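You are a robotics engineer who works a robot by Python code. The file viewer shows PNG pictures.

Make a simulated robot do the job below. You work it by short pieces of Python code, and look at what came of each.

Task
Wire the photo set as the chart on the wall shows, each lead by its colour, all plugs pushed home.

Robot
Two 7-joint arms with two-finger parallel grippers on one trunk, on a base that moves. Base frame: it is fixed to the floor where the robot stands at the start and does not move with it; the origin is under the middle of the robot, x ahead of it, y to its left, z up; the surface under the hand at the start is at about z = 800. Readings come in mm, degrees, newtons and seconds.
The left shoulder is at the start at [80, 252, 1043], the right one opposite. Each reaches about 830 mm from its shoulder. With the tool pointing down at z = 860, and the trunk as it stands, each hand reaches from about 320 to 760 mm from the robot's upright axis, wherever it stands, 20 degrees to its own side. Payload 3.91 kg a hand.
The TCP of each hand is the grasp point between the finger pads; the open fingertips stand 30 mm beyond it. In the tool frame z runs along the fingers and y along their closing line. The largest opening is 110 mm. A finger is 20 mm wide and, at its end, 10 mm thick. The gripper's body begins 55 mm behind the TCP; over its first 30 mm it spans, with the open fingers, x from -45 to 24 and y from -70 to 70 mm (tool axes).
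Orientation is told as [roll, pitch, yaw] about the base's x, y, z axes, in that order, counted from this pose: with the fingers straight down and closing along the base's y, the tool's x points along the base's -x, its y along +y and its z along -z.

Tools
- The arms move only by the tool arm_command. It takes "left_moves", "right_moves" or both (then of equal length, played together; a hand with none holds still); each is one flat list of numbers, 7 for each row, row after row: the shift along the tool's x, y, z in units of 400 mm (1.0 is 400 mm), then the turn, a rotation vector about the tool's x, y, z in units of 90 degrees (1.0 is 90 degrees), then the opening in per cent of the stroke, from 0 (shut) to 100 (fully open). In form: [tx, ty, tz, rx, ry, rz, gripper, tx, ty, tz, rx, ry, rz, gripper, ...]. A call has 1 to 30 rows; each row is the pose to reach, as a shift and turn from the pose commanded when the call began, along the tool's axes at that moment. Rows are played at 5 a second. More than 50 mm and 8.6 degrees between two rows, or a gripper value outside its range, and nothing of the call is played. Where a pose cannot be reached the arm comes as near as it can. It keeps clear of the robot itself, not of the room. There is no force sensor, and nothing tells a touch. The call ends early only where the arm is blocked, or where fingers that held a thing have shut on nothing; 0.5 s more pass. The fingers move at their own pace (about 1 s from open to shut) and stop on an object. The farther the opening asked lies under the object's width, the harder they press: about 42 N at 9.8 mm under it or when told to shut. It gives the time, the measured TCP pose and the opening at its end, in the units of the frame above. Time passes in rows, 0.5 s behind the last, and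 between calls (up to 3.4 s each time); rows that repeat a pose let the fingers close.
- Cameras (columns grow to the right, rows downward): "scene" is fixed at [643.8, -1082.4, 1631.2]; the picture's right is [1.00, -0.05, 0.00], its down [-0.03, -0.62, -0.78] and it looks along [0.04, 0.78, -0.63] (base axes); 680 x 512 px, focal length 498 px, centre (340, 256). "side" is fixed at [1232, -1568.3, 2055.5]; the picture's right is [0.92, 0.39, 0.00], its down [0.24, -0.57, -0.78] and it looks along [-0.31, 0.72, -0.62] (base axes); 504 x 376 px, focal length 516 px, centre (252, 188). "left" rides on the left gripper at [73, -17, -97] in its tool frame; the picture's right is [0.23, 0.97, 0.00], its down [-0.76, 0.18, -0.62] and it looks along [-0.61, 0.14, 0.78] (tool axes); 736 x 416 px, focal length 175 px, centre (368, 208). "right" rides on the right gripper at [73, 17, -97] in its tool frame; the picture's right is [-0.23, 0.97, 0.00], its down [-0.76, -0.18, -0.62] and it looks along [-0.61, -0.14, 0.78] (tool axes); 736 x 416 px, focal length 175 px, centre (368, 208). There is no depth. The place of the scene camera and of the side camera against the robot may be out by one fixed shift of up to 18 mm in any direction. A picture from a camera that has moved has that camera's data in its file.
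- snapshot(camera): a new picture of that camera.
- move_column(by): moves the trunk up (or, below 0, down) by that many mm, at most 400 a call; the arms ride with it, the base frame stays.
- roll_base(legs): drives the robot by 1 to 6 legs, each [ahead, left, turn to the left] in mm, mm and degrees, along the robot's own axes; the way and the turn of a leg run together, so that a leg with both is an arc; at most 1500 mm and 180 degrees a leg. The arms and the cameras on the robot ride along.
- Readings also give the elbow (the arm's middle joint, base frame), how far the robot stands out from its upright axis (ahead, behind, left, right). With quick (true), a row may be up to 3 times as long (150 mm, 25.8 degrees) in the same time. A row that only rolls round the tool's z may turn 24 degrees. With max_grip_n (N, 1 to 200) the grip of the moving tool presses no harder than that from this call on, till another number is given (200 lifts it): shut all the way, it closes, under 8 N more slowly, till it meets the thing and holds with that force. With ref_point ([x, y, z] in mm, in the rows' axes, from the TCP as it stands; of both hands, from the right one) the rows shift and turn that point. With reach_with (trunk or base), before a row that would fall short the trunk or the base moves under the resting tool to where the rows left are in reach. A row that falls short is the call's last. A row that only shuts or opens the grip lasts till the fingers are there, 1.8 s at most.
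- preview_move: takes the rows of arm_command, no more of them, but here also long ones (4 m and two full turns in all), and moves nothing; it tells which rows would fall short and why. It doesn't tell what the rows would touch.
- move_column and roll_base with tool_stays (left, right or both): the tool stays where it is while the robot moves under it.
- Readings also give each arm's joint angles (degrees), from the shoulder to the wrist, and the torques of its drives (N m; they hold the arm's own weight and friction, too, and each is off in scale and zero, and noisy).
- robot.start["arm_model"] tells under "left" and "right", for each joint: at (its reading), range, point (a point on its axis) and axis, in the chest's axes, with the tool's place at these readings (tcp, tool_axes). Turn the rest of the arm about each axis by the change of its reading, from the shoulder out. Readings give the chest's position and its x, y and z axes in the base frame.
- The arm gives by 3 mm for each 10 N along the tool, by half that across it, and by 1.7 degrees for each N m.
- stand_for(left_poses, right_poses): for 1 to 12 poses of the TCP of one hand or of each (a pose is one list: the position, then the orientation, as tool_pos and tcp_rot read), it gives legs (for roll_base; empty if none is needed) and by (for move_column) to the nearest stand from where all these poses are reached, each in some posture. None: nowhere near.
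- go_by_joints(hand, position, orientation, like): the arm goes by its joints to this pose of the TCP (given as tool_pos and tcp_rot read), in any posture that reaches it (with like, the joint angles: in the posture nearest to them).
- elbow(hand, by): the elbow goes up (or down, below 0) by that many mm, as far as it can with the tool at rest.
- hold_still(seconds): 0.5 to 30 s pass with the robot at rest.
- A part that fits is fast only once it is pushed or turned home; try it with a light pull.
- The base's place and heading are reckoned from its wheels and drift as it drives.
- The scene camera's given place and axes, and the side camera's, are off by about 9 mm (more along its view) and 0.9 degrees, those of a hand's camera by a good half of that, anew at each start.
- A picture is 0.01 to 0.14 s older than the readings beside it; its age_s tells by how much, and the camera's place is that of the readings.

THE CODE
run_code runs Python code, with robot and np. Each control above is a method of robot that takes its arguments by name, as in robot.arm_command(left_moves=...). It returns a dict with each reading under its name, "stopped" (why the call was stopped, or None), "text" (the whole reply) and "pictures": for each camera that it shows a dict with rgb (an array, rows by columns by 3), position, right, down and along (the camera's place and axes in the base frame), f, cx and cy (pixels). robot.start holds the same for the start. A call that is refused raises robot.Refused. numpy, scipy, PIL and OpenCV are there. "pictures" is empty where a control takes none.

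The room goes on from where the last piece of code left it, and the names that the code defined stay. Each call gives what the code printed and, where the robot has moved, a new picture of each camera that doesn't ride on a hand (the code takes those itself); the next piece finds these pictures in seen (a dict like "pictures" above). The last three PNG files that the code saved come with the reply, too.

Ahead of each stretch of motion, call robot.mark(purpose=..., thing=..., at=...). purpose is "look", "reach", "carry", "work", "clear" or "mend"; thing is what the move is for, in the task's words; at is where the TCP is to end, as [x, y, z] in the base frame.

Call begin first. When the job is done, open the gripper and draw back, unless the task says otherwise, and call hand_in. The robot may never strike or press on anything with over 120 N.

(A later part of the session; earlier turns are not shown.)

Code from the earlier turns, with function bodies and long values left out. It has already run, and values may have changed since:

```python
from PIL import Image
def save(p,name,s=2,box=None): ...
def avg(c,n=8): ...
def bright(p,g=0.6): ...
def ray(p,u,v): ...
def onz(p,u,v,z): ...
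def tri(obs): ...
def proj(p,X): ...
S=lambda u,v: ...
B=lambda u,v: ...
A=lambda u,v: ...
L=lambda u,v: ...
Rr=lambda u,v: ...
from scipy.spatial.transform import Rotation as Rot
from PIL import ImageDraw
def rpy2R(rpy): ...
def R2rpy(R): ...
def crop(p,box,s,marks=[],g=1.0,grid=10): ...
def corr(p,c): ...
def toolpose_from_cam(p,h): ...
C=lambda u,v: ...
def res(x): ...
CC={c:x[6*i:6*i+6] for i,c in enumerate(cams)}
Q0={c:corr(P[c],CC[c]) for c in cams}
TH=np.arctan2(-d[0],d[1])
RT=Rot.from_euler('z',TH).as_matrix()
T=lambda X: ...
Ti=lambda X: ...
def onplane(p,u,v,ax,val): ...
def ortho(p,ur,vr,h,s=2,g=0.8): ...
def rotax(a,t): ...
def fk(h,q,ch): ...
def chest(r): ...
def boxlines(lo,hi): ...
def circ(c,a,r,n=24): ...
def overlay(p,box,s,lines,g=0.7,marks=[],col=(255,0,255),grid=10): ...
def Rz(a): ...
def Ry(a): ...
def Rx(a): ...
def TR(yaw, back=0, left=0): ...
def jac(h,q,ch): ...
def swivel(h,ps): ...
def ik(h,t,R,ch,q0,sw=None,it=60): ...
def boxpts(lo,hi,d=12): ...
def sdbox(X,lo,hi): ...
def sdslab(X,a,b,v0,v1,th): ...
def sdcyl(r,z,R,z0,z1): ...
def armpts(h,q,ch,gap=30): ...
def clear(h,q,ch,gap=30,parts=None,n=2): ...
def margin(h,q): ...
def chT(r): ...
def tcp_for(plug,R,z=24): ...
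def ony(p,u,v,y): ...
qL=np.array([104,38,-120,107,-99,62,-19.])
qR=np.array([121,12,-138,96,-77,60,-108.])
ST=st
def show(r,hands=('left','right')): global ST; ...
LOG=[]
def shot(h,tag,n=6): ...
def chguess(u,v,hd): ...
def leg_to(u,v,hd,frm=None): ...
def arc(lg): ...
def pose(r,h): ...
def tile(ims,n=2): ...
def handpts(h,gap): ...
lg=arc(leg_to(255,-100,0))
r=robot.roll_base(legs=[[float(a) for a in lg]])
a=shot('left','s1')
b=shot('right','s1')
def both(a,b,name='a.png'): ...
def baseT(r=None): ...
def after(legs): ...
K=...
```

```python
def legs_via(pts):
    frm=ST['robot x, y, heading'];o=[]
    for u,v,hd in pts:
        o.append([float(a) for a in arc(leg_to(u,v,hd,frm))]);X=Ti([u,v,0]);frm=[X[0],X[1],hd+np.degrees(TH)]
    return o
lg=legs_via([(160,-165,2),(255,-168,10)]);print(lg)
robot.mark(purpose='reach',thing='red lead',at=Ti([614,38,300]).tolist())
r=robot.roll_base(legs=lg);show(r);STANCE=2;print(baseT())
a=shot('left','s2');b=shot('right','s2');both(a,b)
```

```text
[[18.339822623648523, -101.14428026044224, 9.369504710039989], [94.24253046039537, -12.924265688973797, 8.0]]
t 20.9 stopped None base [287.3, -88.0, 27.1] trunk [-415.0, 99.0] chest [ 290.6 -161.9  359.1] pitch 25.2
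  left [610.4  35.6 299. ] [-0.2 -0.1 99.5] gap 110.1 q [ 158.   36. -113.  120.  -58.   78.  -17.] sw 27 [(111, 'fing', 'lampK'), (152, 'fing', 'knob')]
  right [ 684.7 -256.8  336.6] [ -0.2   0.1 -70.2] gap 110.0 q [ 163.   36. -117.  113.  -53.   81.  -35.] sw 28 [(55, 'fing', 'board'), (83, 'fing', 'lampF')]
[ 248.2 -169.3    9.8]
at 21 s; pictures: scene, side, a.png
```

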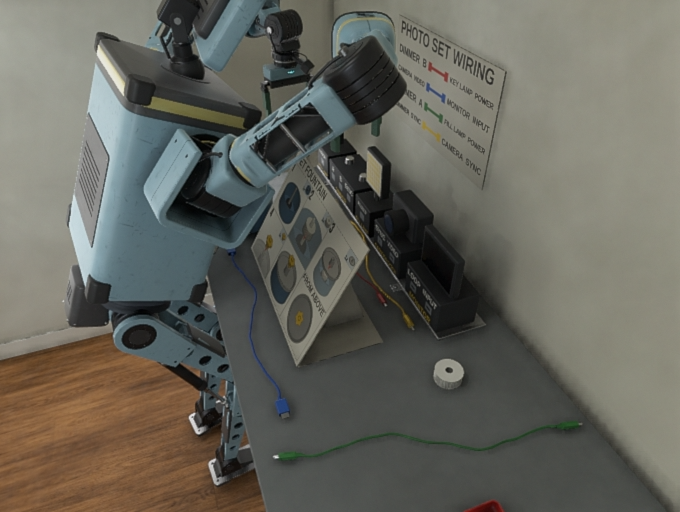

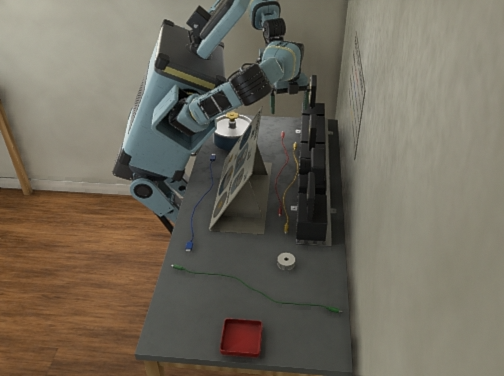

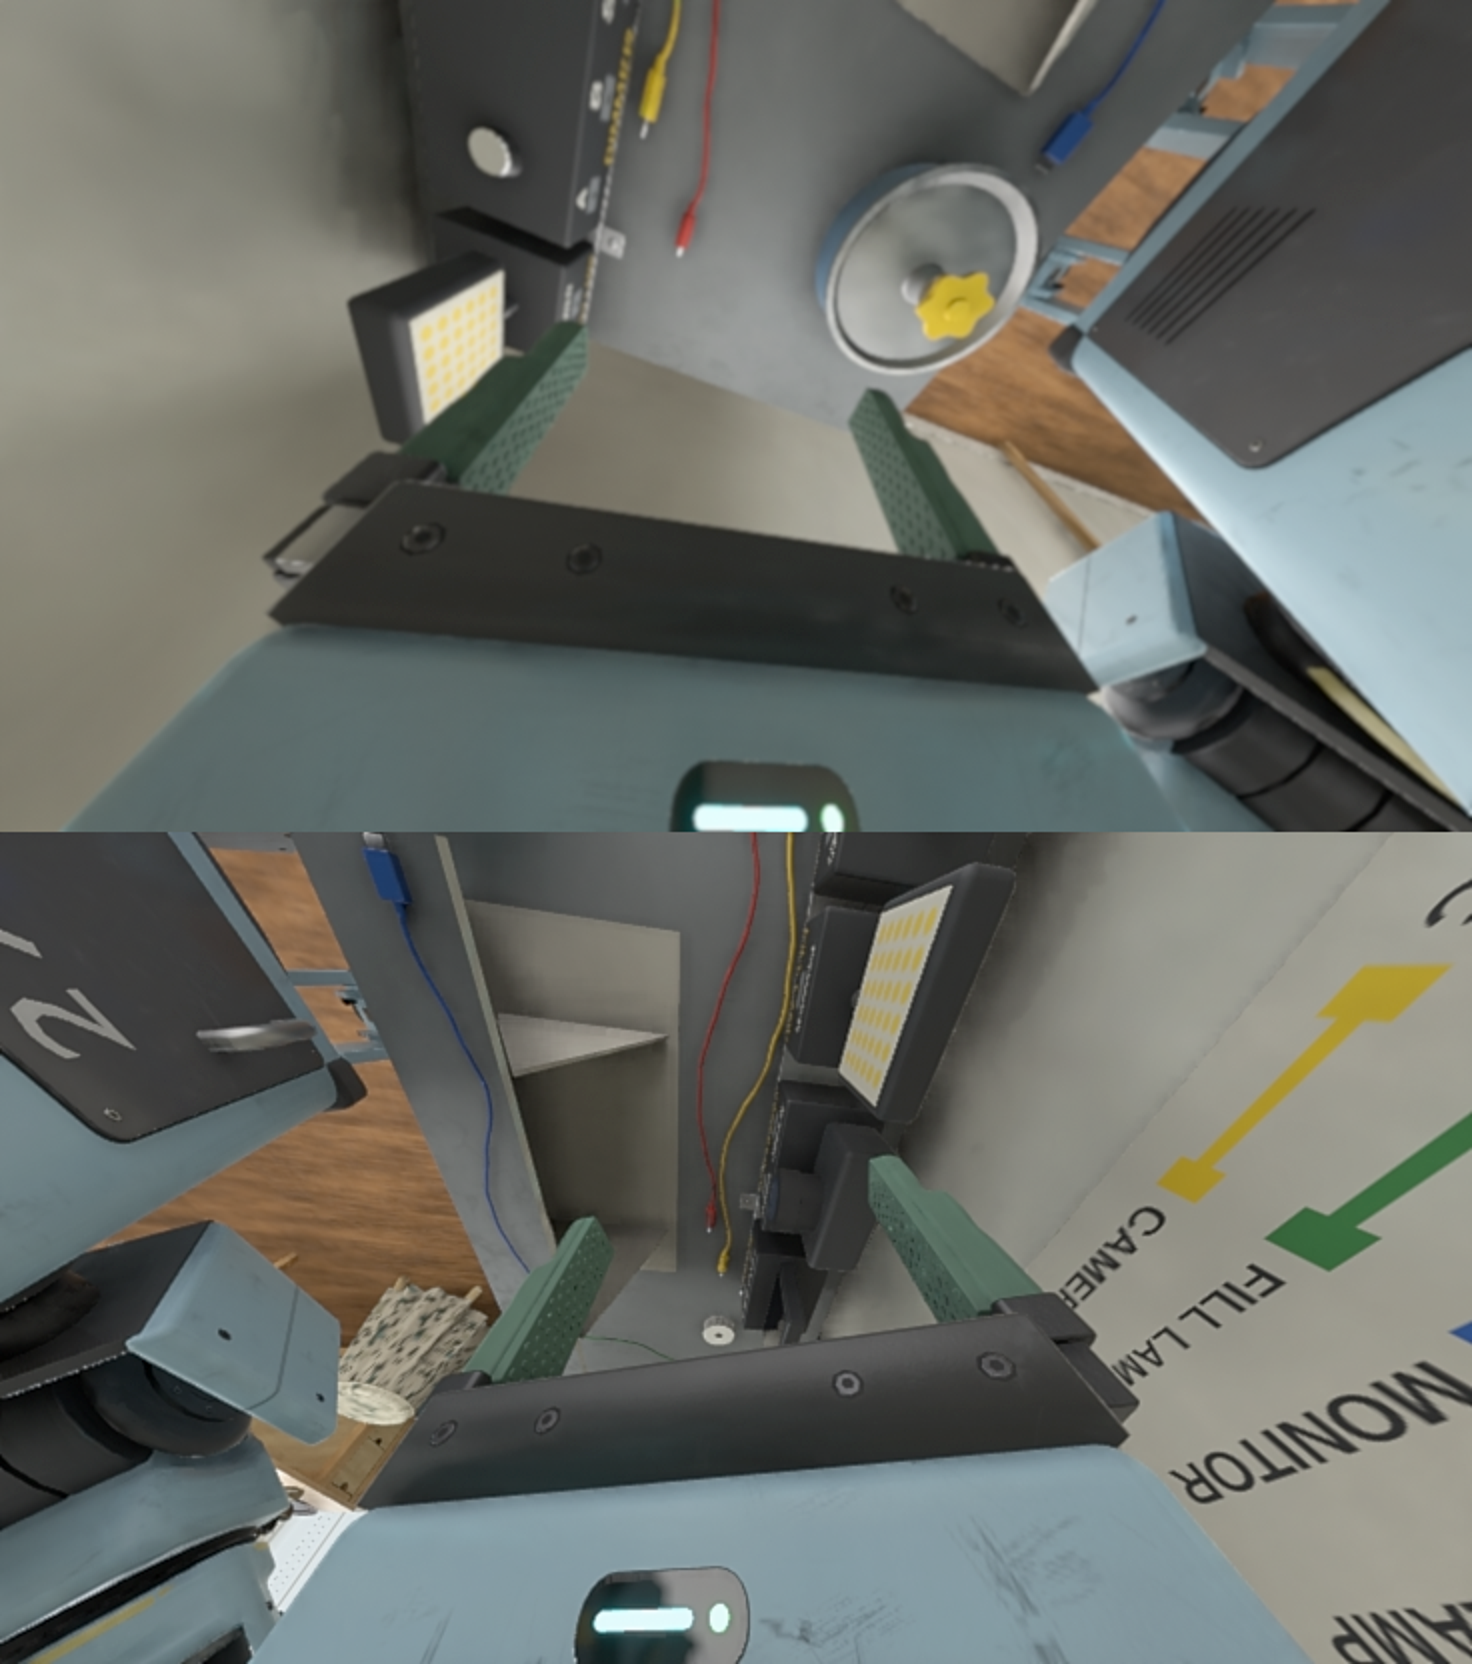

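```python
def orthoim(p,ur,vr,h,s=4,g=0.8,marks=[],grid=10):
    im=Image.fromarray(ortho(p,ur,vr,h,s,g));d=ImageDraw.Draw(im)
    for u in range(int(np.ceil(ur[0]/grid))*grid,int(ur[1]),grid):
        y=(ur[1]-u)*s;d.line([0,y,6,y],fill=(255,255,0));d.text((8,y-4),str(u),fill=(255,255,0))
    for v in range(int(np.ceil(vr[0]/grid))*grid,int(vr[1]),grid):
        x=(vr[1]-v)*s;d.line([x,0,x,6],fill=(255,255,0));d.text((x+2,6),str(v),fill=(255,255,0))
    for u,v in marks:
        x,y=(vr[1]-v)*s,(ur[1]-u)*s;d.line([x-5,y,x+5,y],fill=(0,255,255));d.line([x,y-5,x,y+5],fill=(0,255,255))
    return im
def LI(tag,h):
    e=[e for e in LOG if e['tag']==tag and e['h']==h][-1];return corr(e['p'],CC[h])
tile([orthoim(LI(t,h),(630,760),(-100,110),5,4,grid=20) for t,h in[('start','left'),('up','right'),('ready','left'),('s1','left'),('s2','left')]]).save('a.png')
tile([orthoim(LI(t,h),(600,760),(-620,-100),3,3,grid=20) for t,h in[('s1','right'),('s2','right')]]+[orthoim(Q0['side'],(600,760),(-620,-100),3,3,grid=20)],1).save('b.png')
```

```text
at 21 s; pictures: a.png, b.png
```

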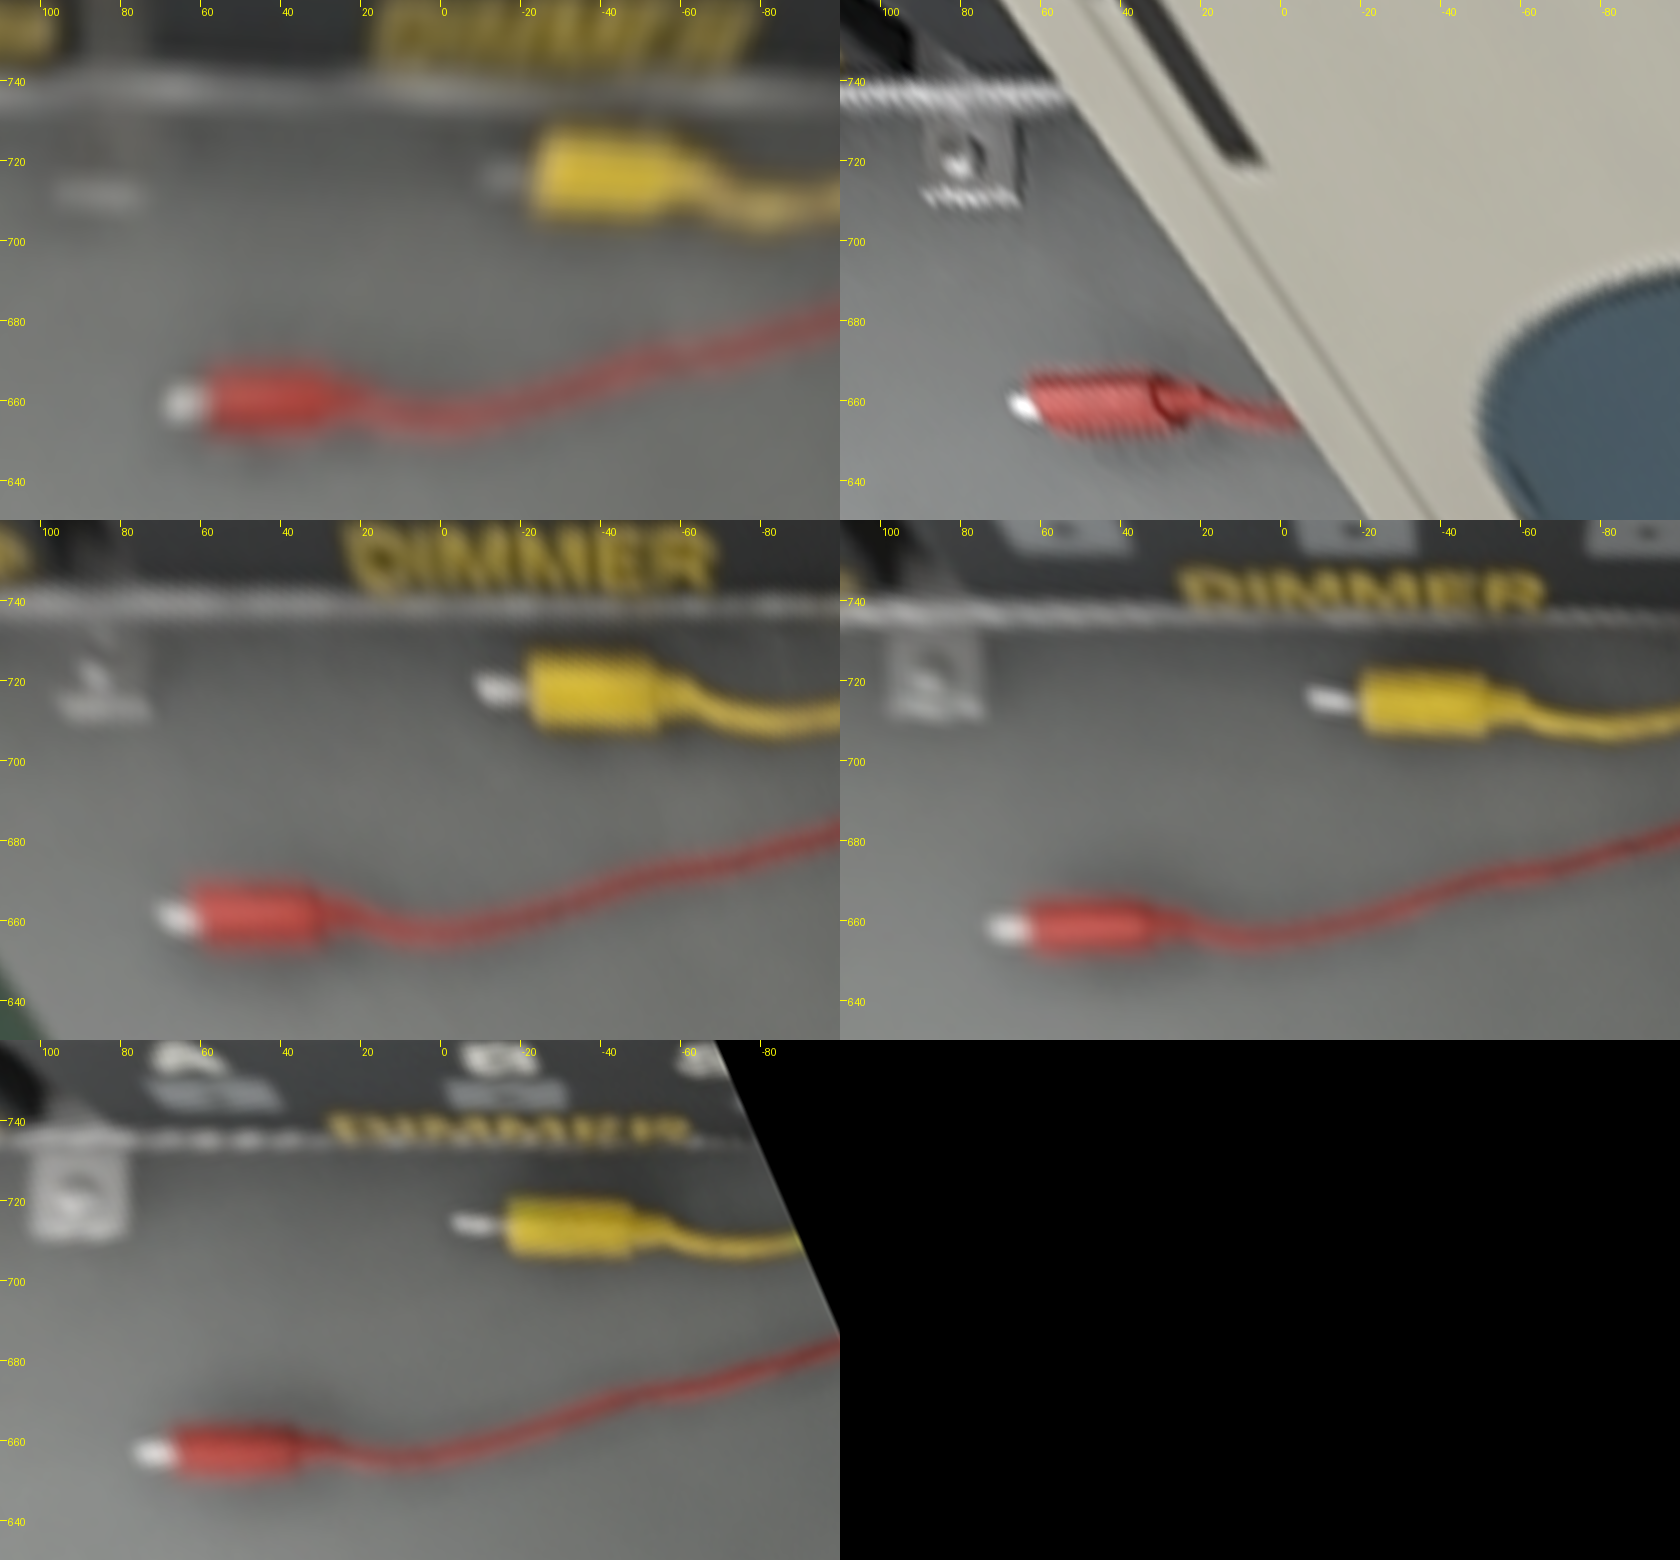

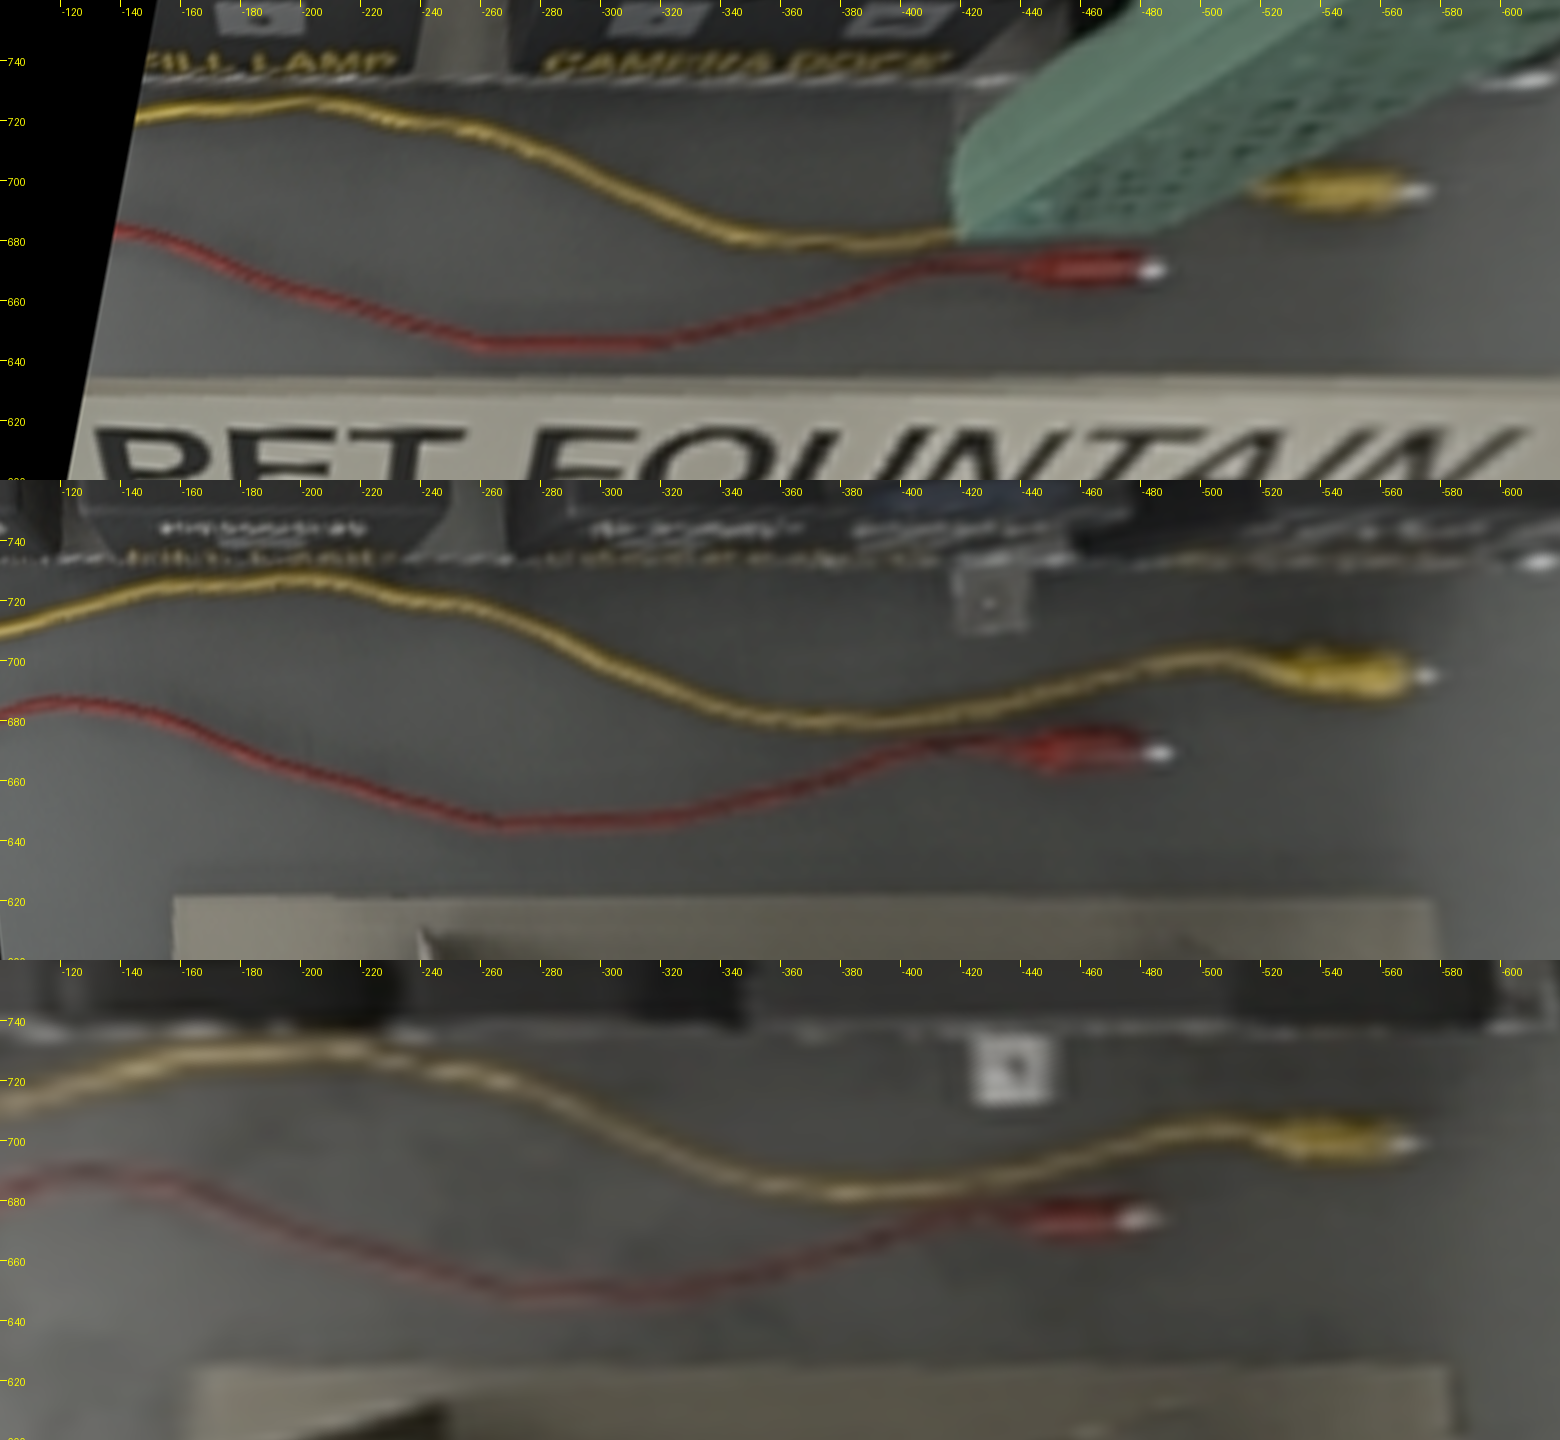

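```python
from scipy.spatial.transform import Slerp
from scipy.interpolate import PchipInterpolator
def poseT(h,r=None):
    t,R=pose(r or ST,h);return T(t),RT.T@R
GAP={'left':110.,'right':110.}
def curve(h,wps,step=40,ang=7.5):
    t0,Rr0=poseT(h);ps=[t0]+[np.array(w[0],float) for w in wps];Rs=[Rr0];gs=[GAP[h]]
    for w in wps:
        Rs.append(w[1] if len(w)>1 and w[1] is not None else Rs[-1]);gs.append(w[2] if len(w)>2 and w[2] is not None else gs[-1])
    s=[0]
    for i in range(1,len(ps)):
        stp=wps[i-1][3] if len(wps[i-1])>3 else step
        s.append(s[-1]+max(np.linalg.norm(ps[i]-ps[i-1])/stp,np.degrees(Rot.from_matrix(Rs[i]@Rs[i-1].T).magnitude())/ang,0.3))
    s=np.array(s);f=PchipInterpolator(s/s[-1],np.array(ps));sl=Slerp(s/s[-1],Rot.from_matrix(Rs))
    return s[-1],lambda x:(f(x),sl(np.clip(x,0,1)).as_matrix(),np.interp(x,s/s[-1],gs))
def plan(left=None,right=None,step=40,ang=7.5,nmin=2):
    cs={h:curve(h,w,step,ang) for h,w in(('left',left),('right',right)) if w}
    n=max(nmin,int(np.ceil(max(c[0] for c in cs.values())+1)))
    while True:
        w=np.ones(n)
        if n>2: w[0]=w[-1]=0.5
        xs=np.r_[0,np.cumsum(w)/w.sum()];out={h:[c[1](x) for x in xs] for h,c in cs.items()}
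        if all(np.linalg.norm(a[0]-b[0])<49 and np.degrees(Rot.from_matrix(a[1]@b[1].T).magnitude())<8.4 for o in out.values() for a,b in zip(o,o[1:])): break
        n+=1
    return {h:o[1:] for h,o in out.items()}
def rows(h,seq):
    t0,Rr0=poseT(h);o=[]
    for t,R,g in seq: o+=list(Rr0.T@(t-t0)/400)+list(np.degrees(Rot.from_matrix(Rr0.T@R).as_rotvec())/90)+[min(100,max(0,g/1.1))]
    return [float(a) for a in o]
def sim(pl,keep=False,every=3):
    for h,seq in pl.items():
        ch=chT(ST);q=np.array(ST[h+'_joint angles']);sw=swivel(h,fk(h,q,ch)[2]) if keep else None
        for i,(t,R,g) in enumerate(seq):
            q,e=ik(h,t,R,ch,q,sw)
            if i%every==every-1 or i==len(seq)-1: print(h,i,t,q.round(0),'m',int(margin(h,q).min()),'sw',round(swivel(h,fk(h,q,ch)[2])),clear(h,q,ch,max(g,12)))
    print(robot.preview_move(**{h+'_moves':rows(h,s[:30]) for h,s in pl.items()})['text'])
def run(pl,**kw):
    n=len(next(iter(pl.values())));assert n<=30,n
    r=robot.arm_command(**{h+'_moves':rows(h,s) for h,s in pl.items()},**kw)
    for h,s in pl.items(): GAP[h]=s[-1][2]
    show(r,list(pl));return r
def mark(p,th,X): robot.mark(purpose=p,thing=th,at=[round(float(a),1) for a in Ti(X)])
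pl=plan(left=[((650,47,180),TR(92),50),((657,48,78),TR(90),32)]);sim(pl)
mark('reach','red lead',(657,48,78));r=run(pl)
a=shot('left','redL_pre');save(bright(a,0.8),'a.png',2);orthoim(a,(610,760),(-80,130),6,7).save('b.png')
```

```text
left 2 [644.7  45.8 209.8] [ 148.   34. -120.  117.  -70.   70.  -23.] m 22 sw 27 [(80, 'rail', 'lampK'), (81, 'fing', 'lampK')]
left 5 [656.7  48.   97.3] [ 136.   30. -127.  114.  -83.   60.  -23.] m 20 sw 30 [(48, 'fing', 'dev'), (55, 'rail', 'lampK')]
left 6 [657.  48.  78.] [ 134.   29. -128.  113.  -85.   58.  -22.] m 19 sw 30 [(46, 'rail', 'dev'), (49, 'fing', 'dev')]
every row is in reach
t 22.9 stopped None base [287.5, -87.9, 27.1] trunk [-415.0, 99.0] chest [ 292.4 -160.9  360.4] pitch 25.1
  left [655.6  47.4  79.2] [-0.1  0.1 89.9] gap 32.4 q [ 131.   31. -124.  114.  -88.   61.  -22.] sw 27 [(47, 'rail', 'dev'), (50, 'fing', 'dev')]
at 23 s; pictures: scene, side, a.png, b.png
```

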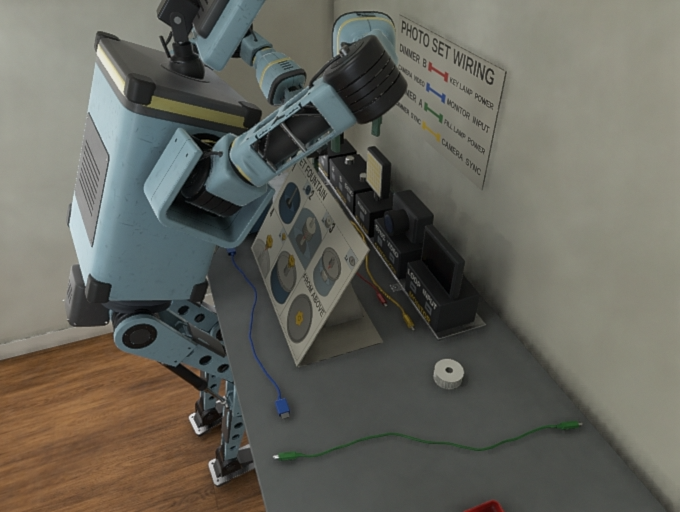

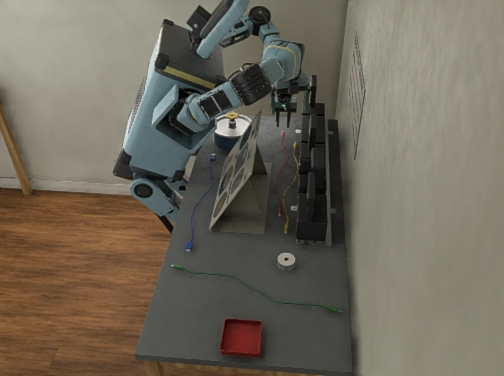

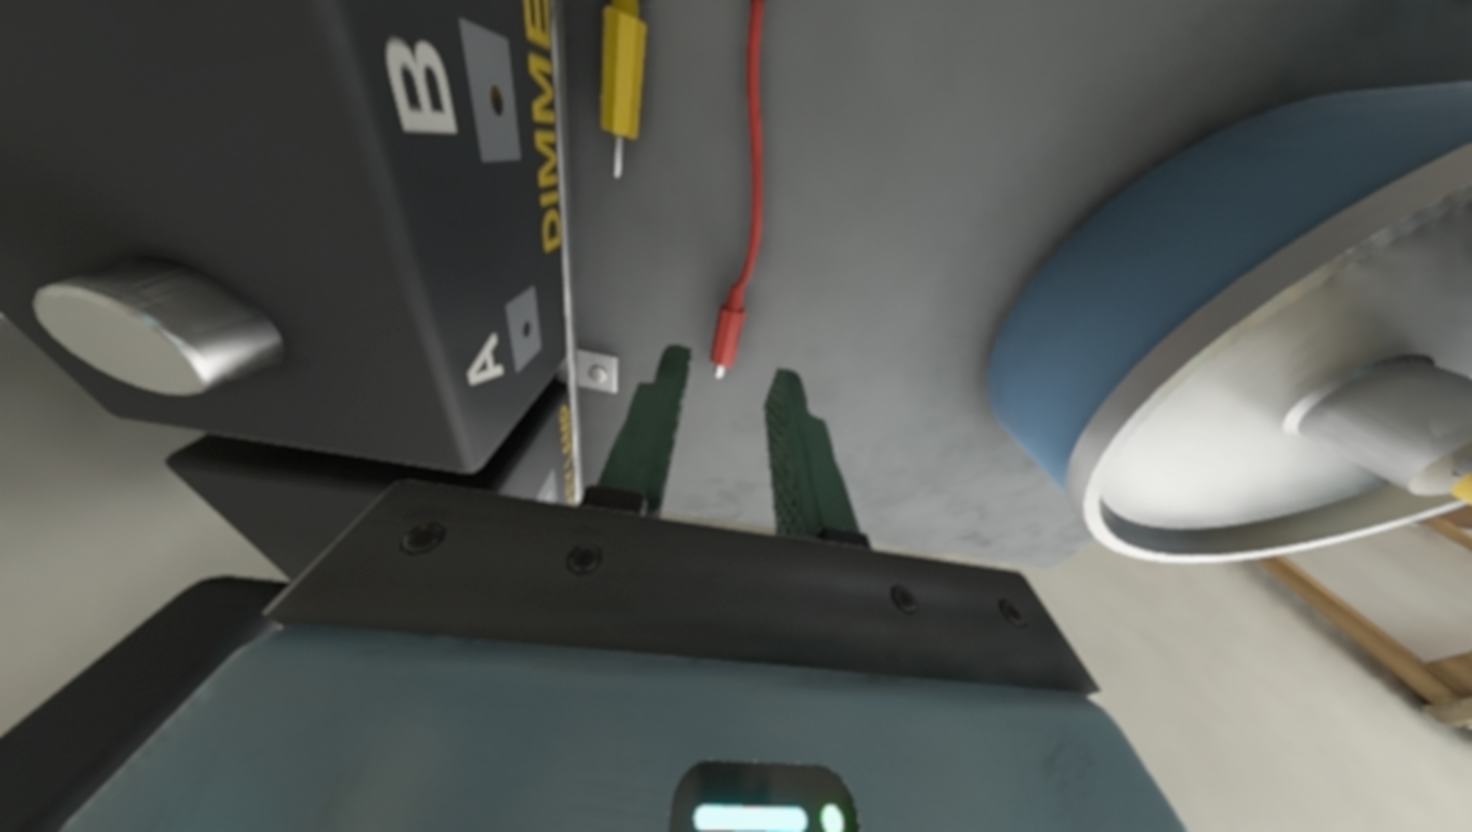

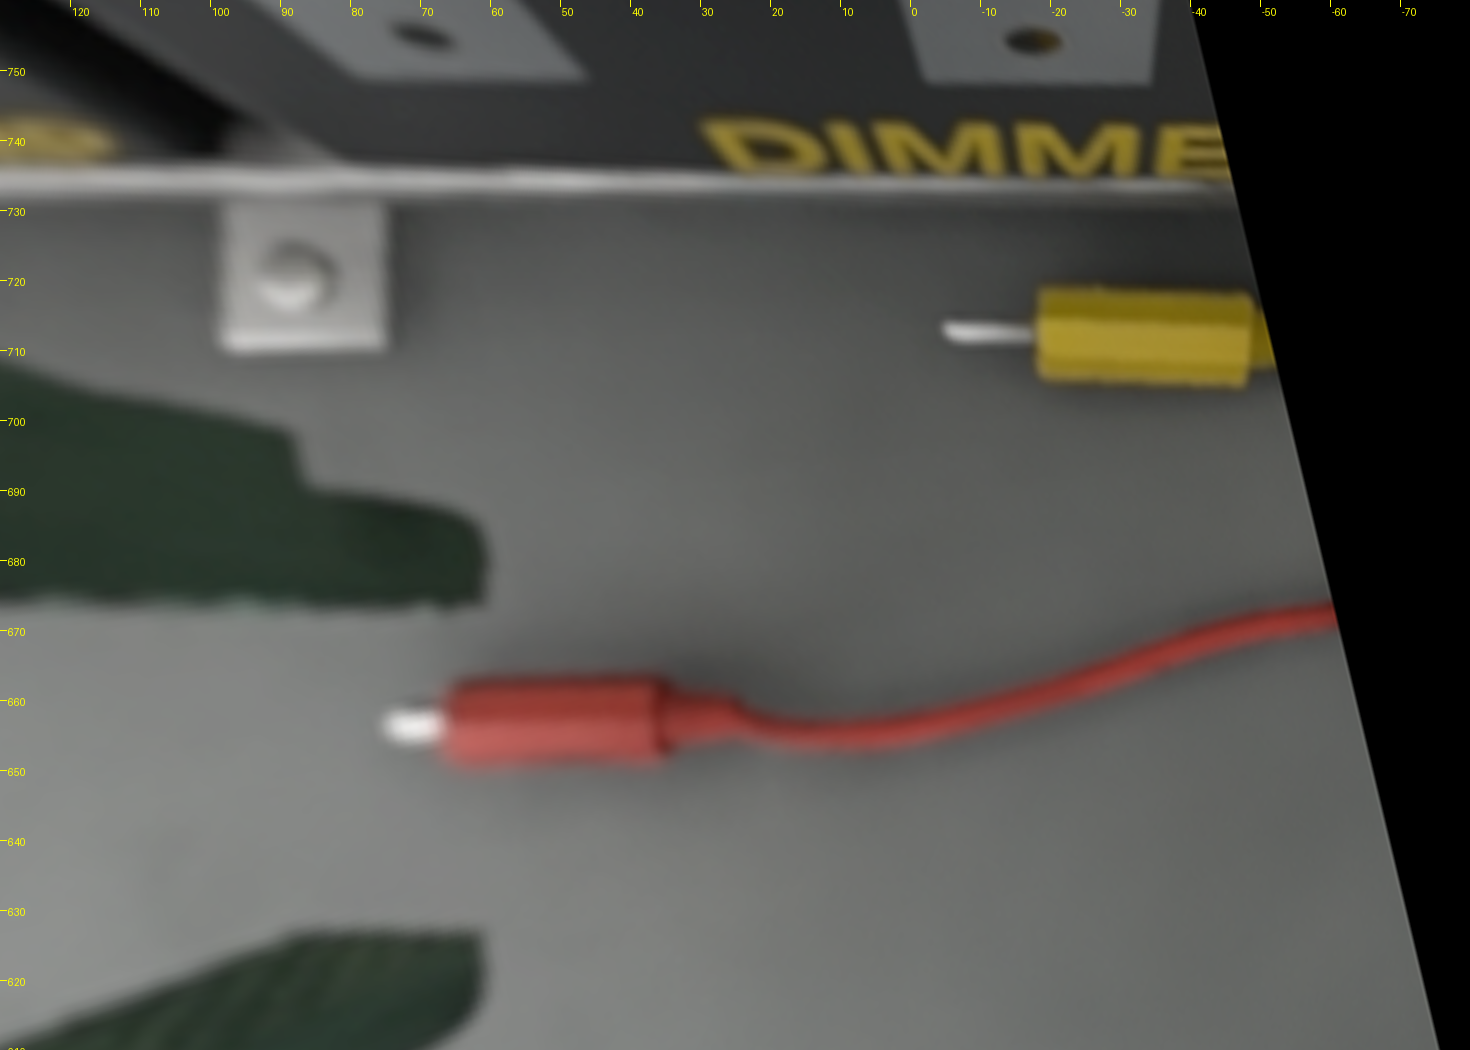

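```python
l=LI('s2','left');r_=LI('s2','right')
tile([crop(l,(120,225,340,325),7,g=0.55),crop(l,(420,265,570,355),7,g=0.55)],1).save('a.png')
tile([crop(r_,(165,255,320,350),7,g=0.6),crop(r_,(400,225,590,325),7,g=0.6)],1).save('b.png')
crop(a,(290,130,440,280),9,g=0.6).save('c.png')
```

```text
at 23 s; pictures: a.png, b.png, c.png
```

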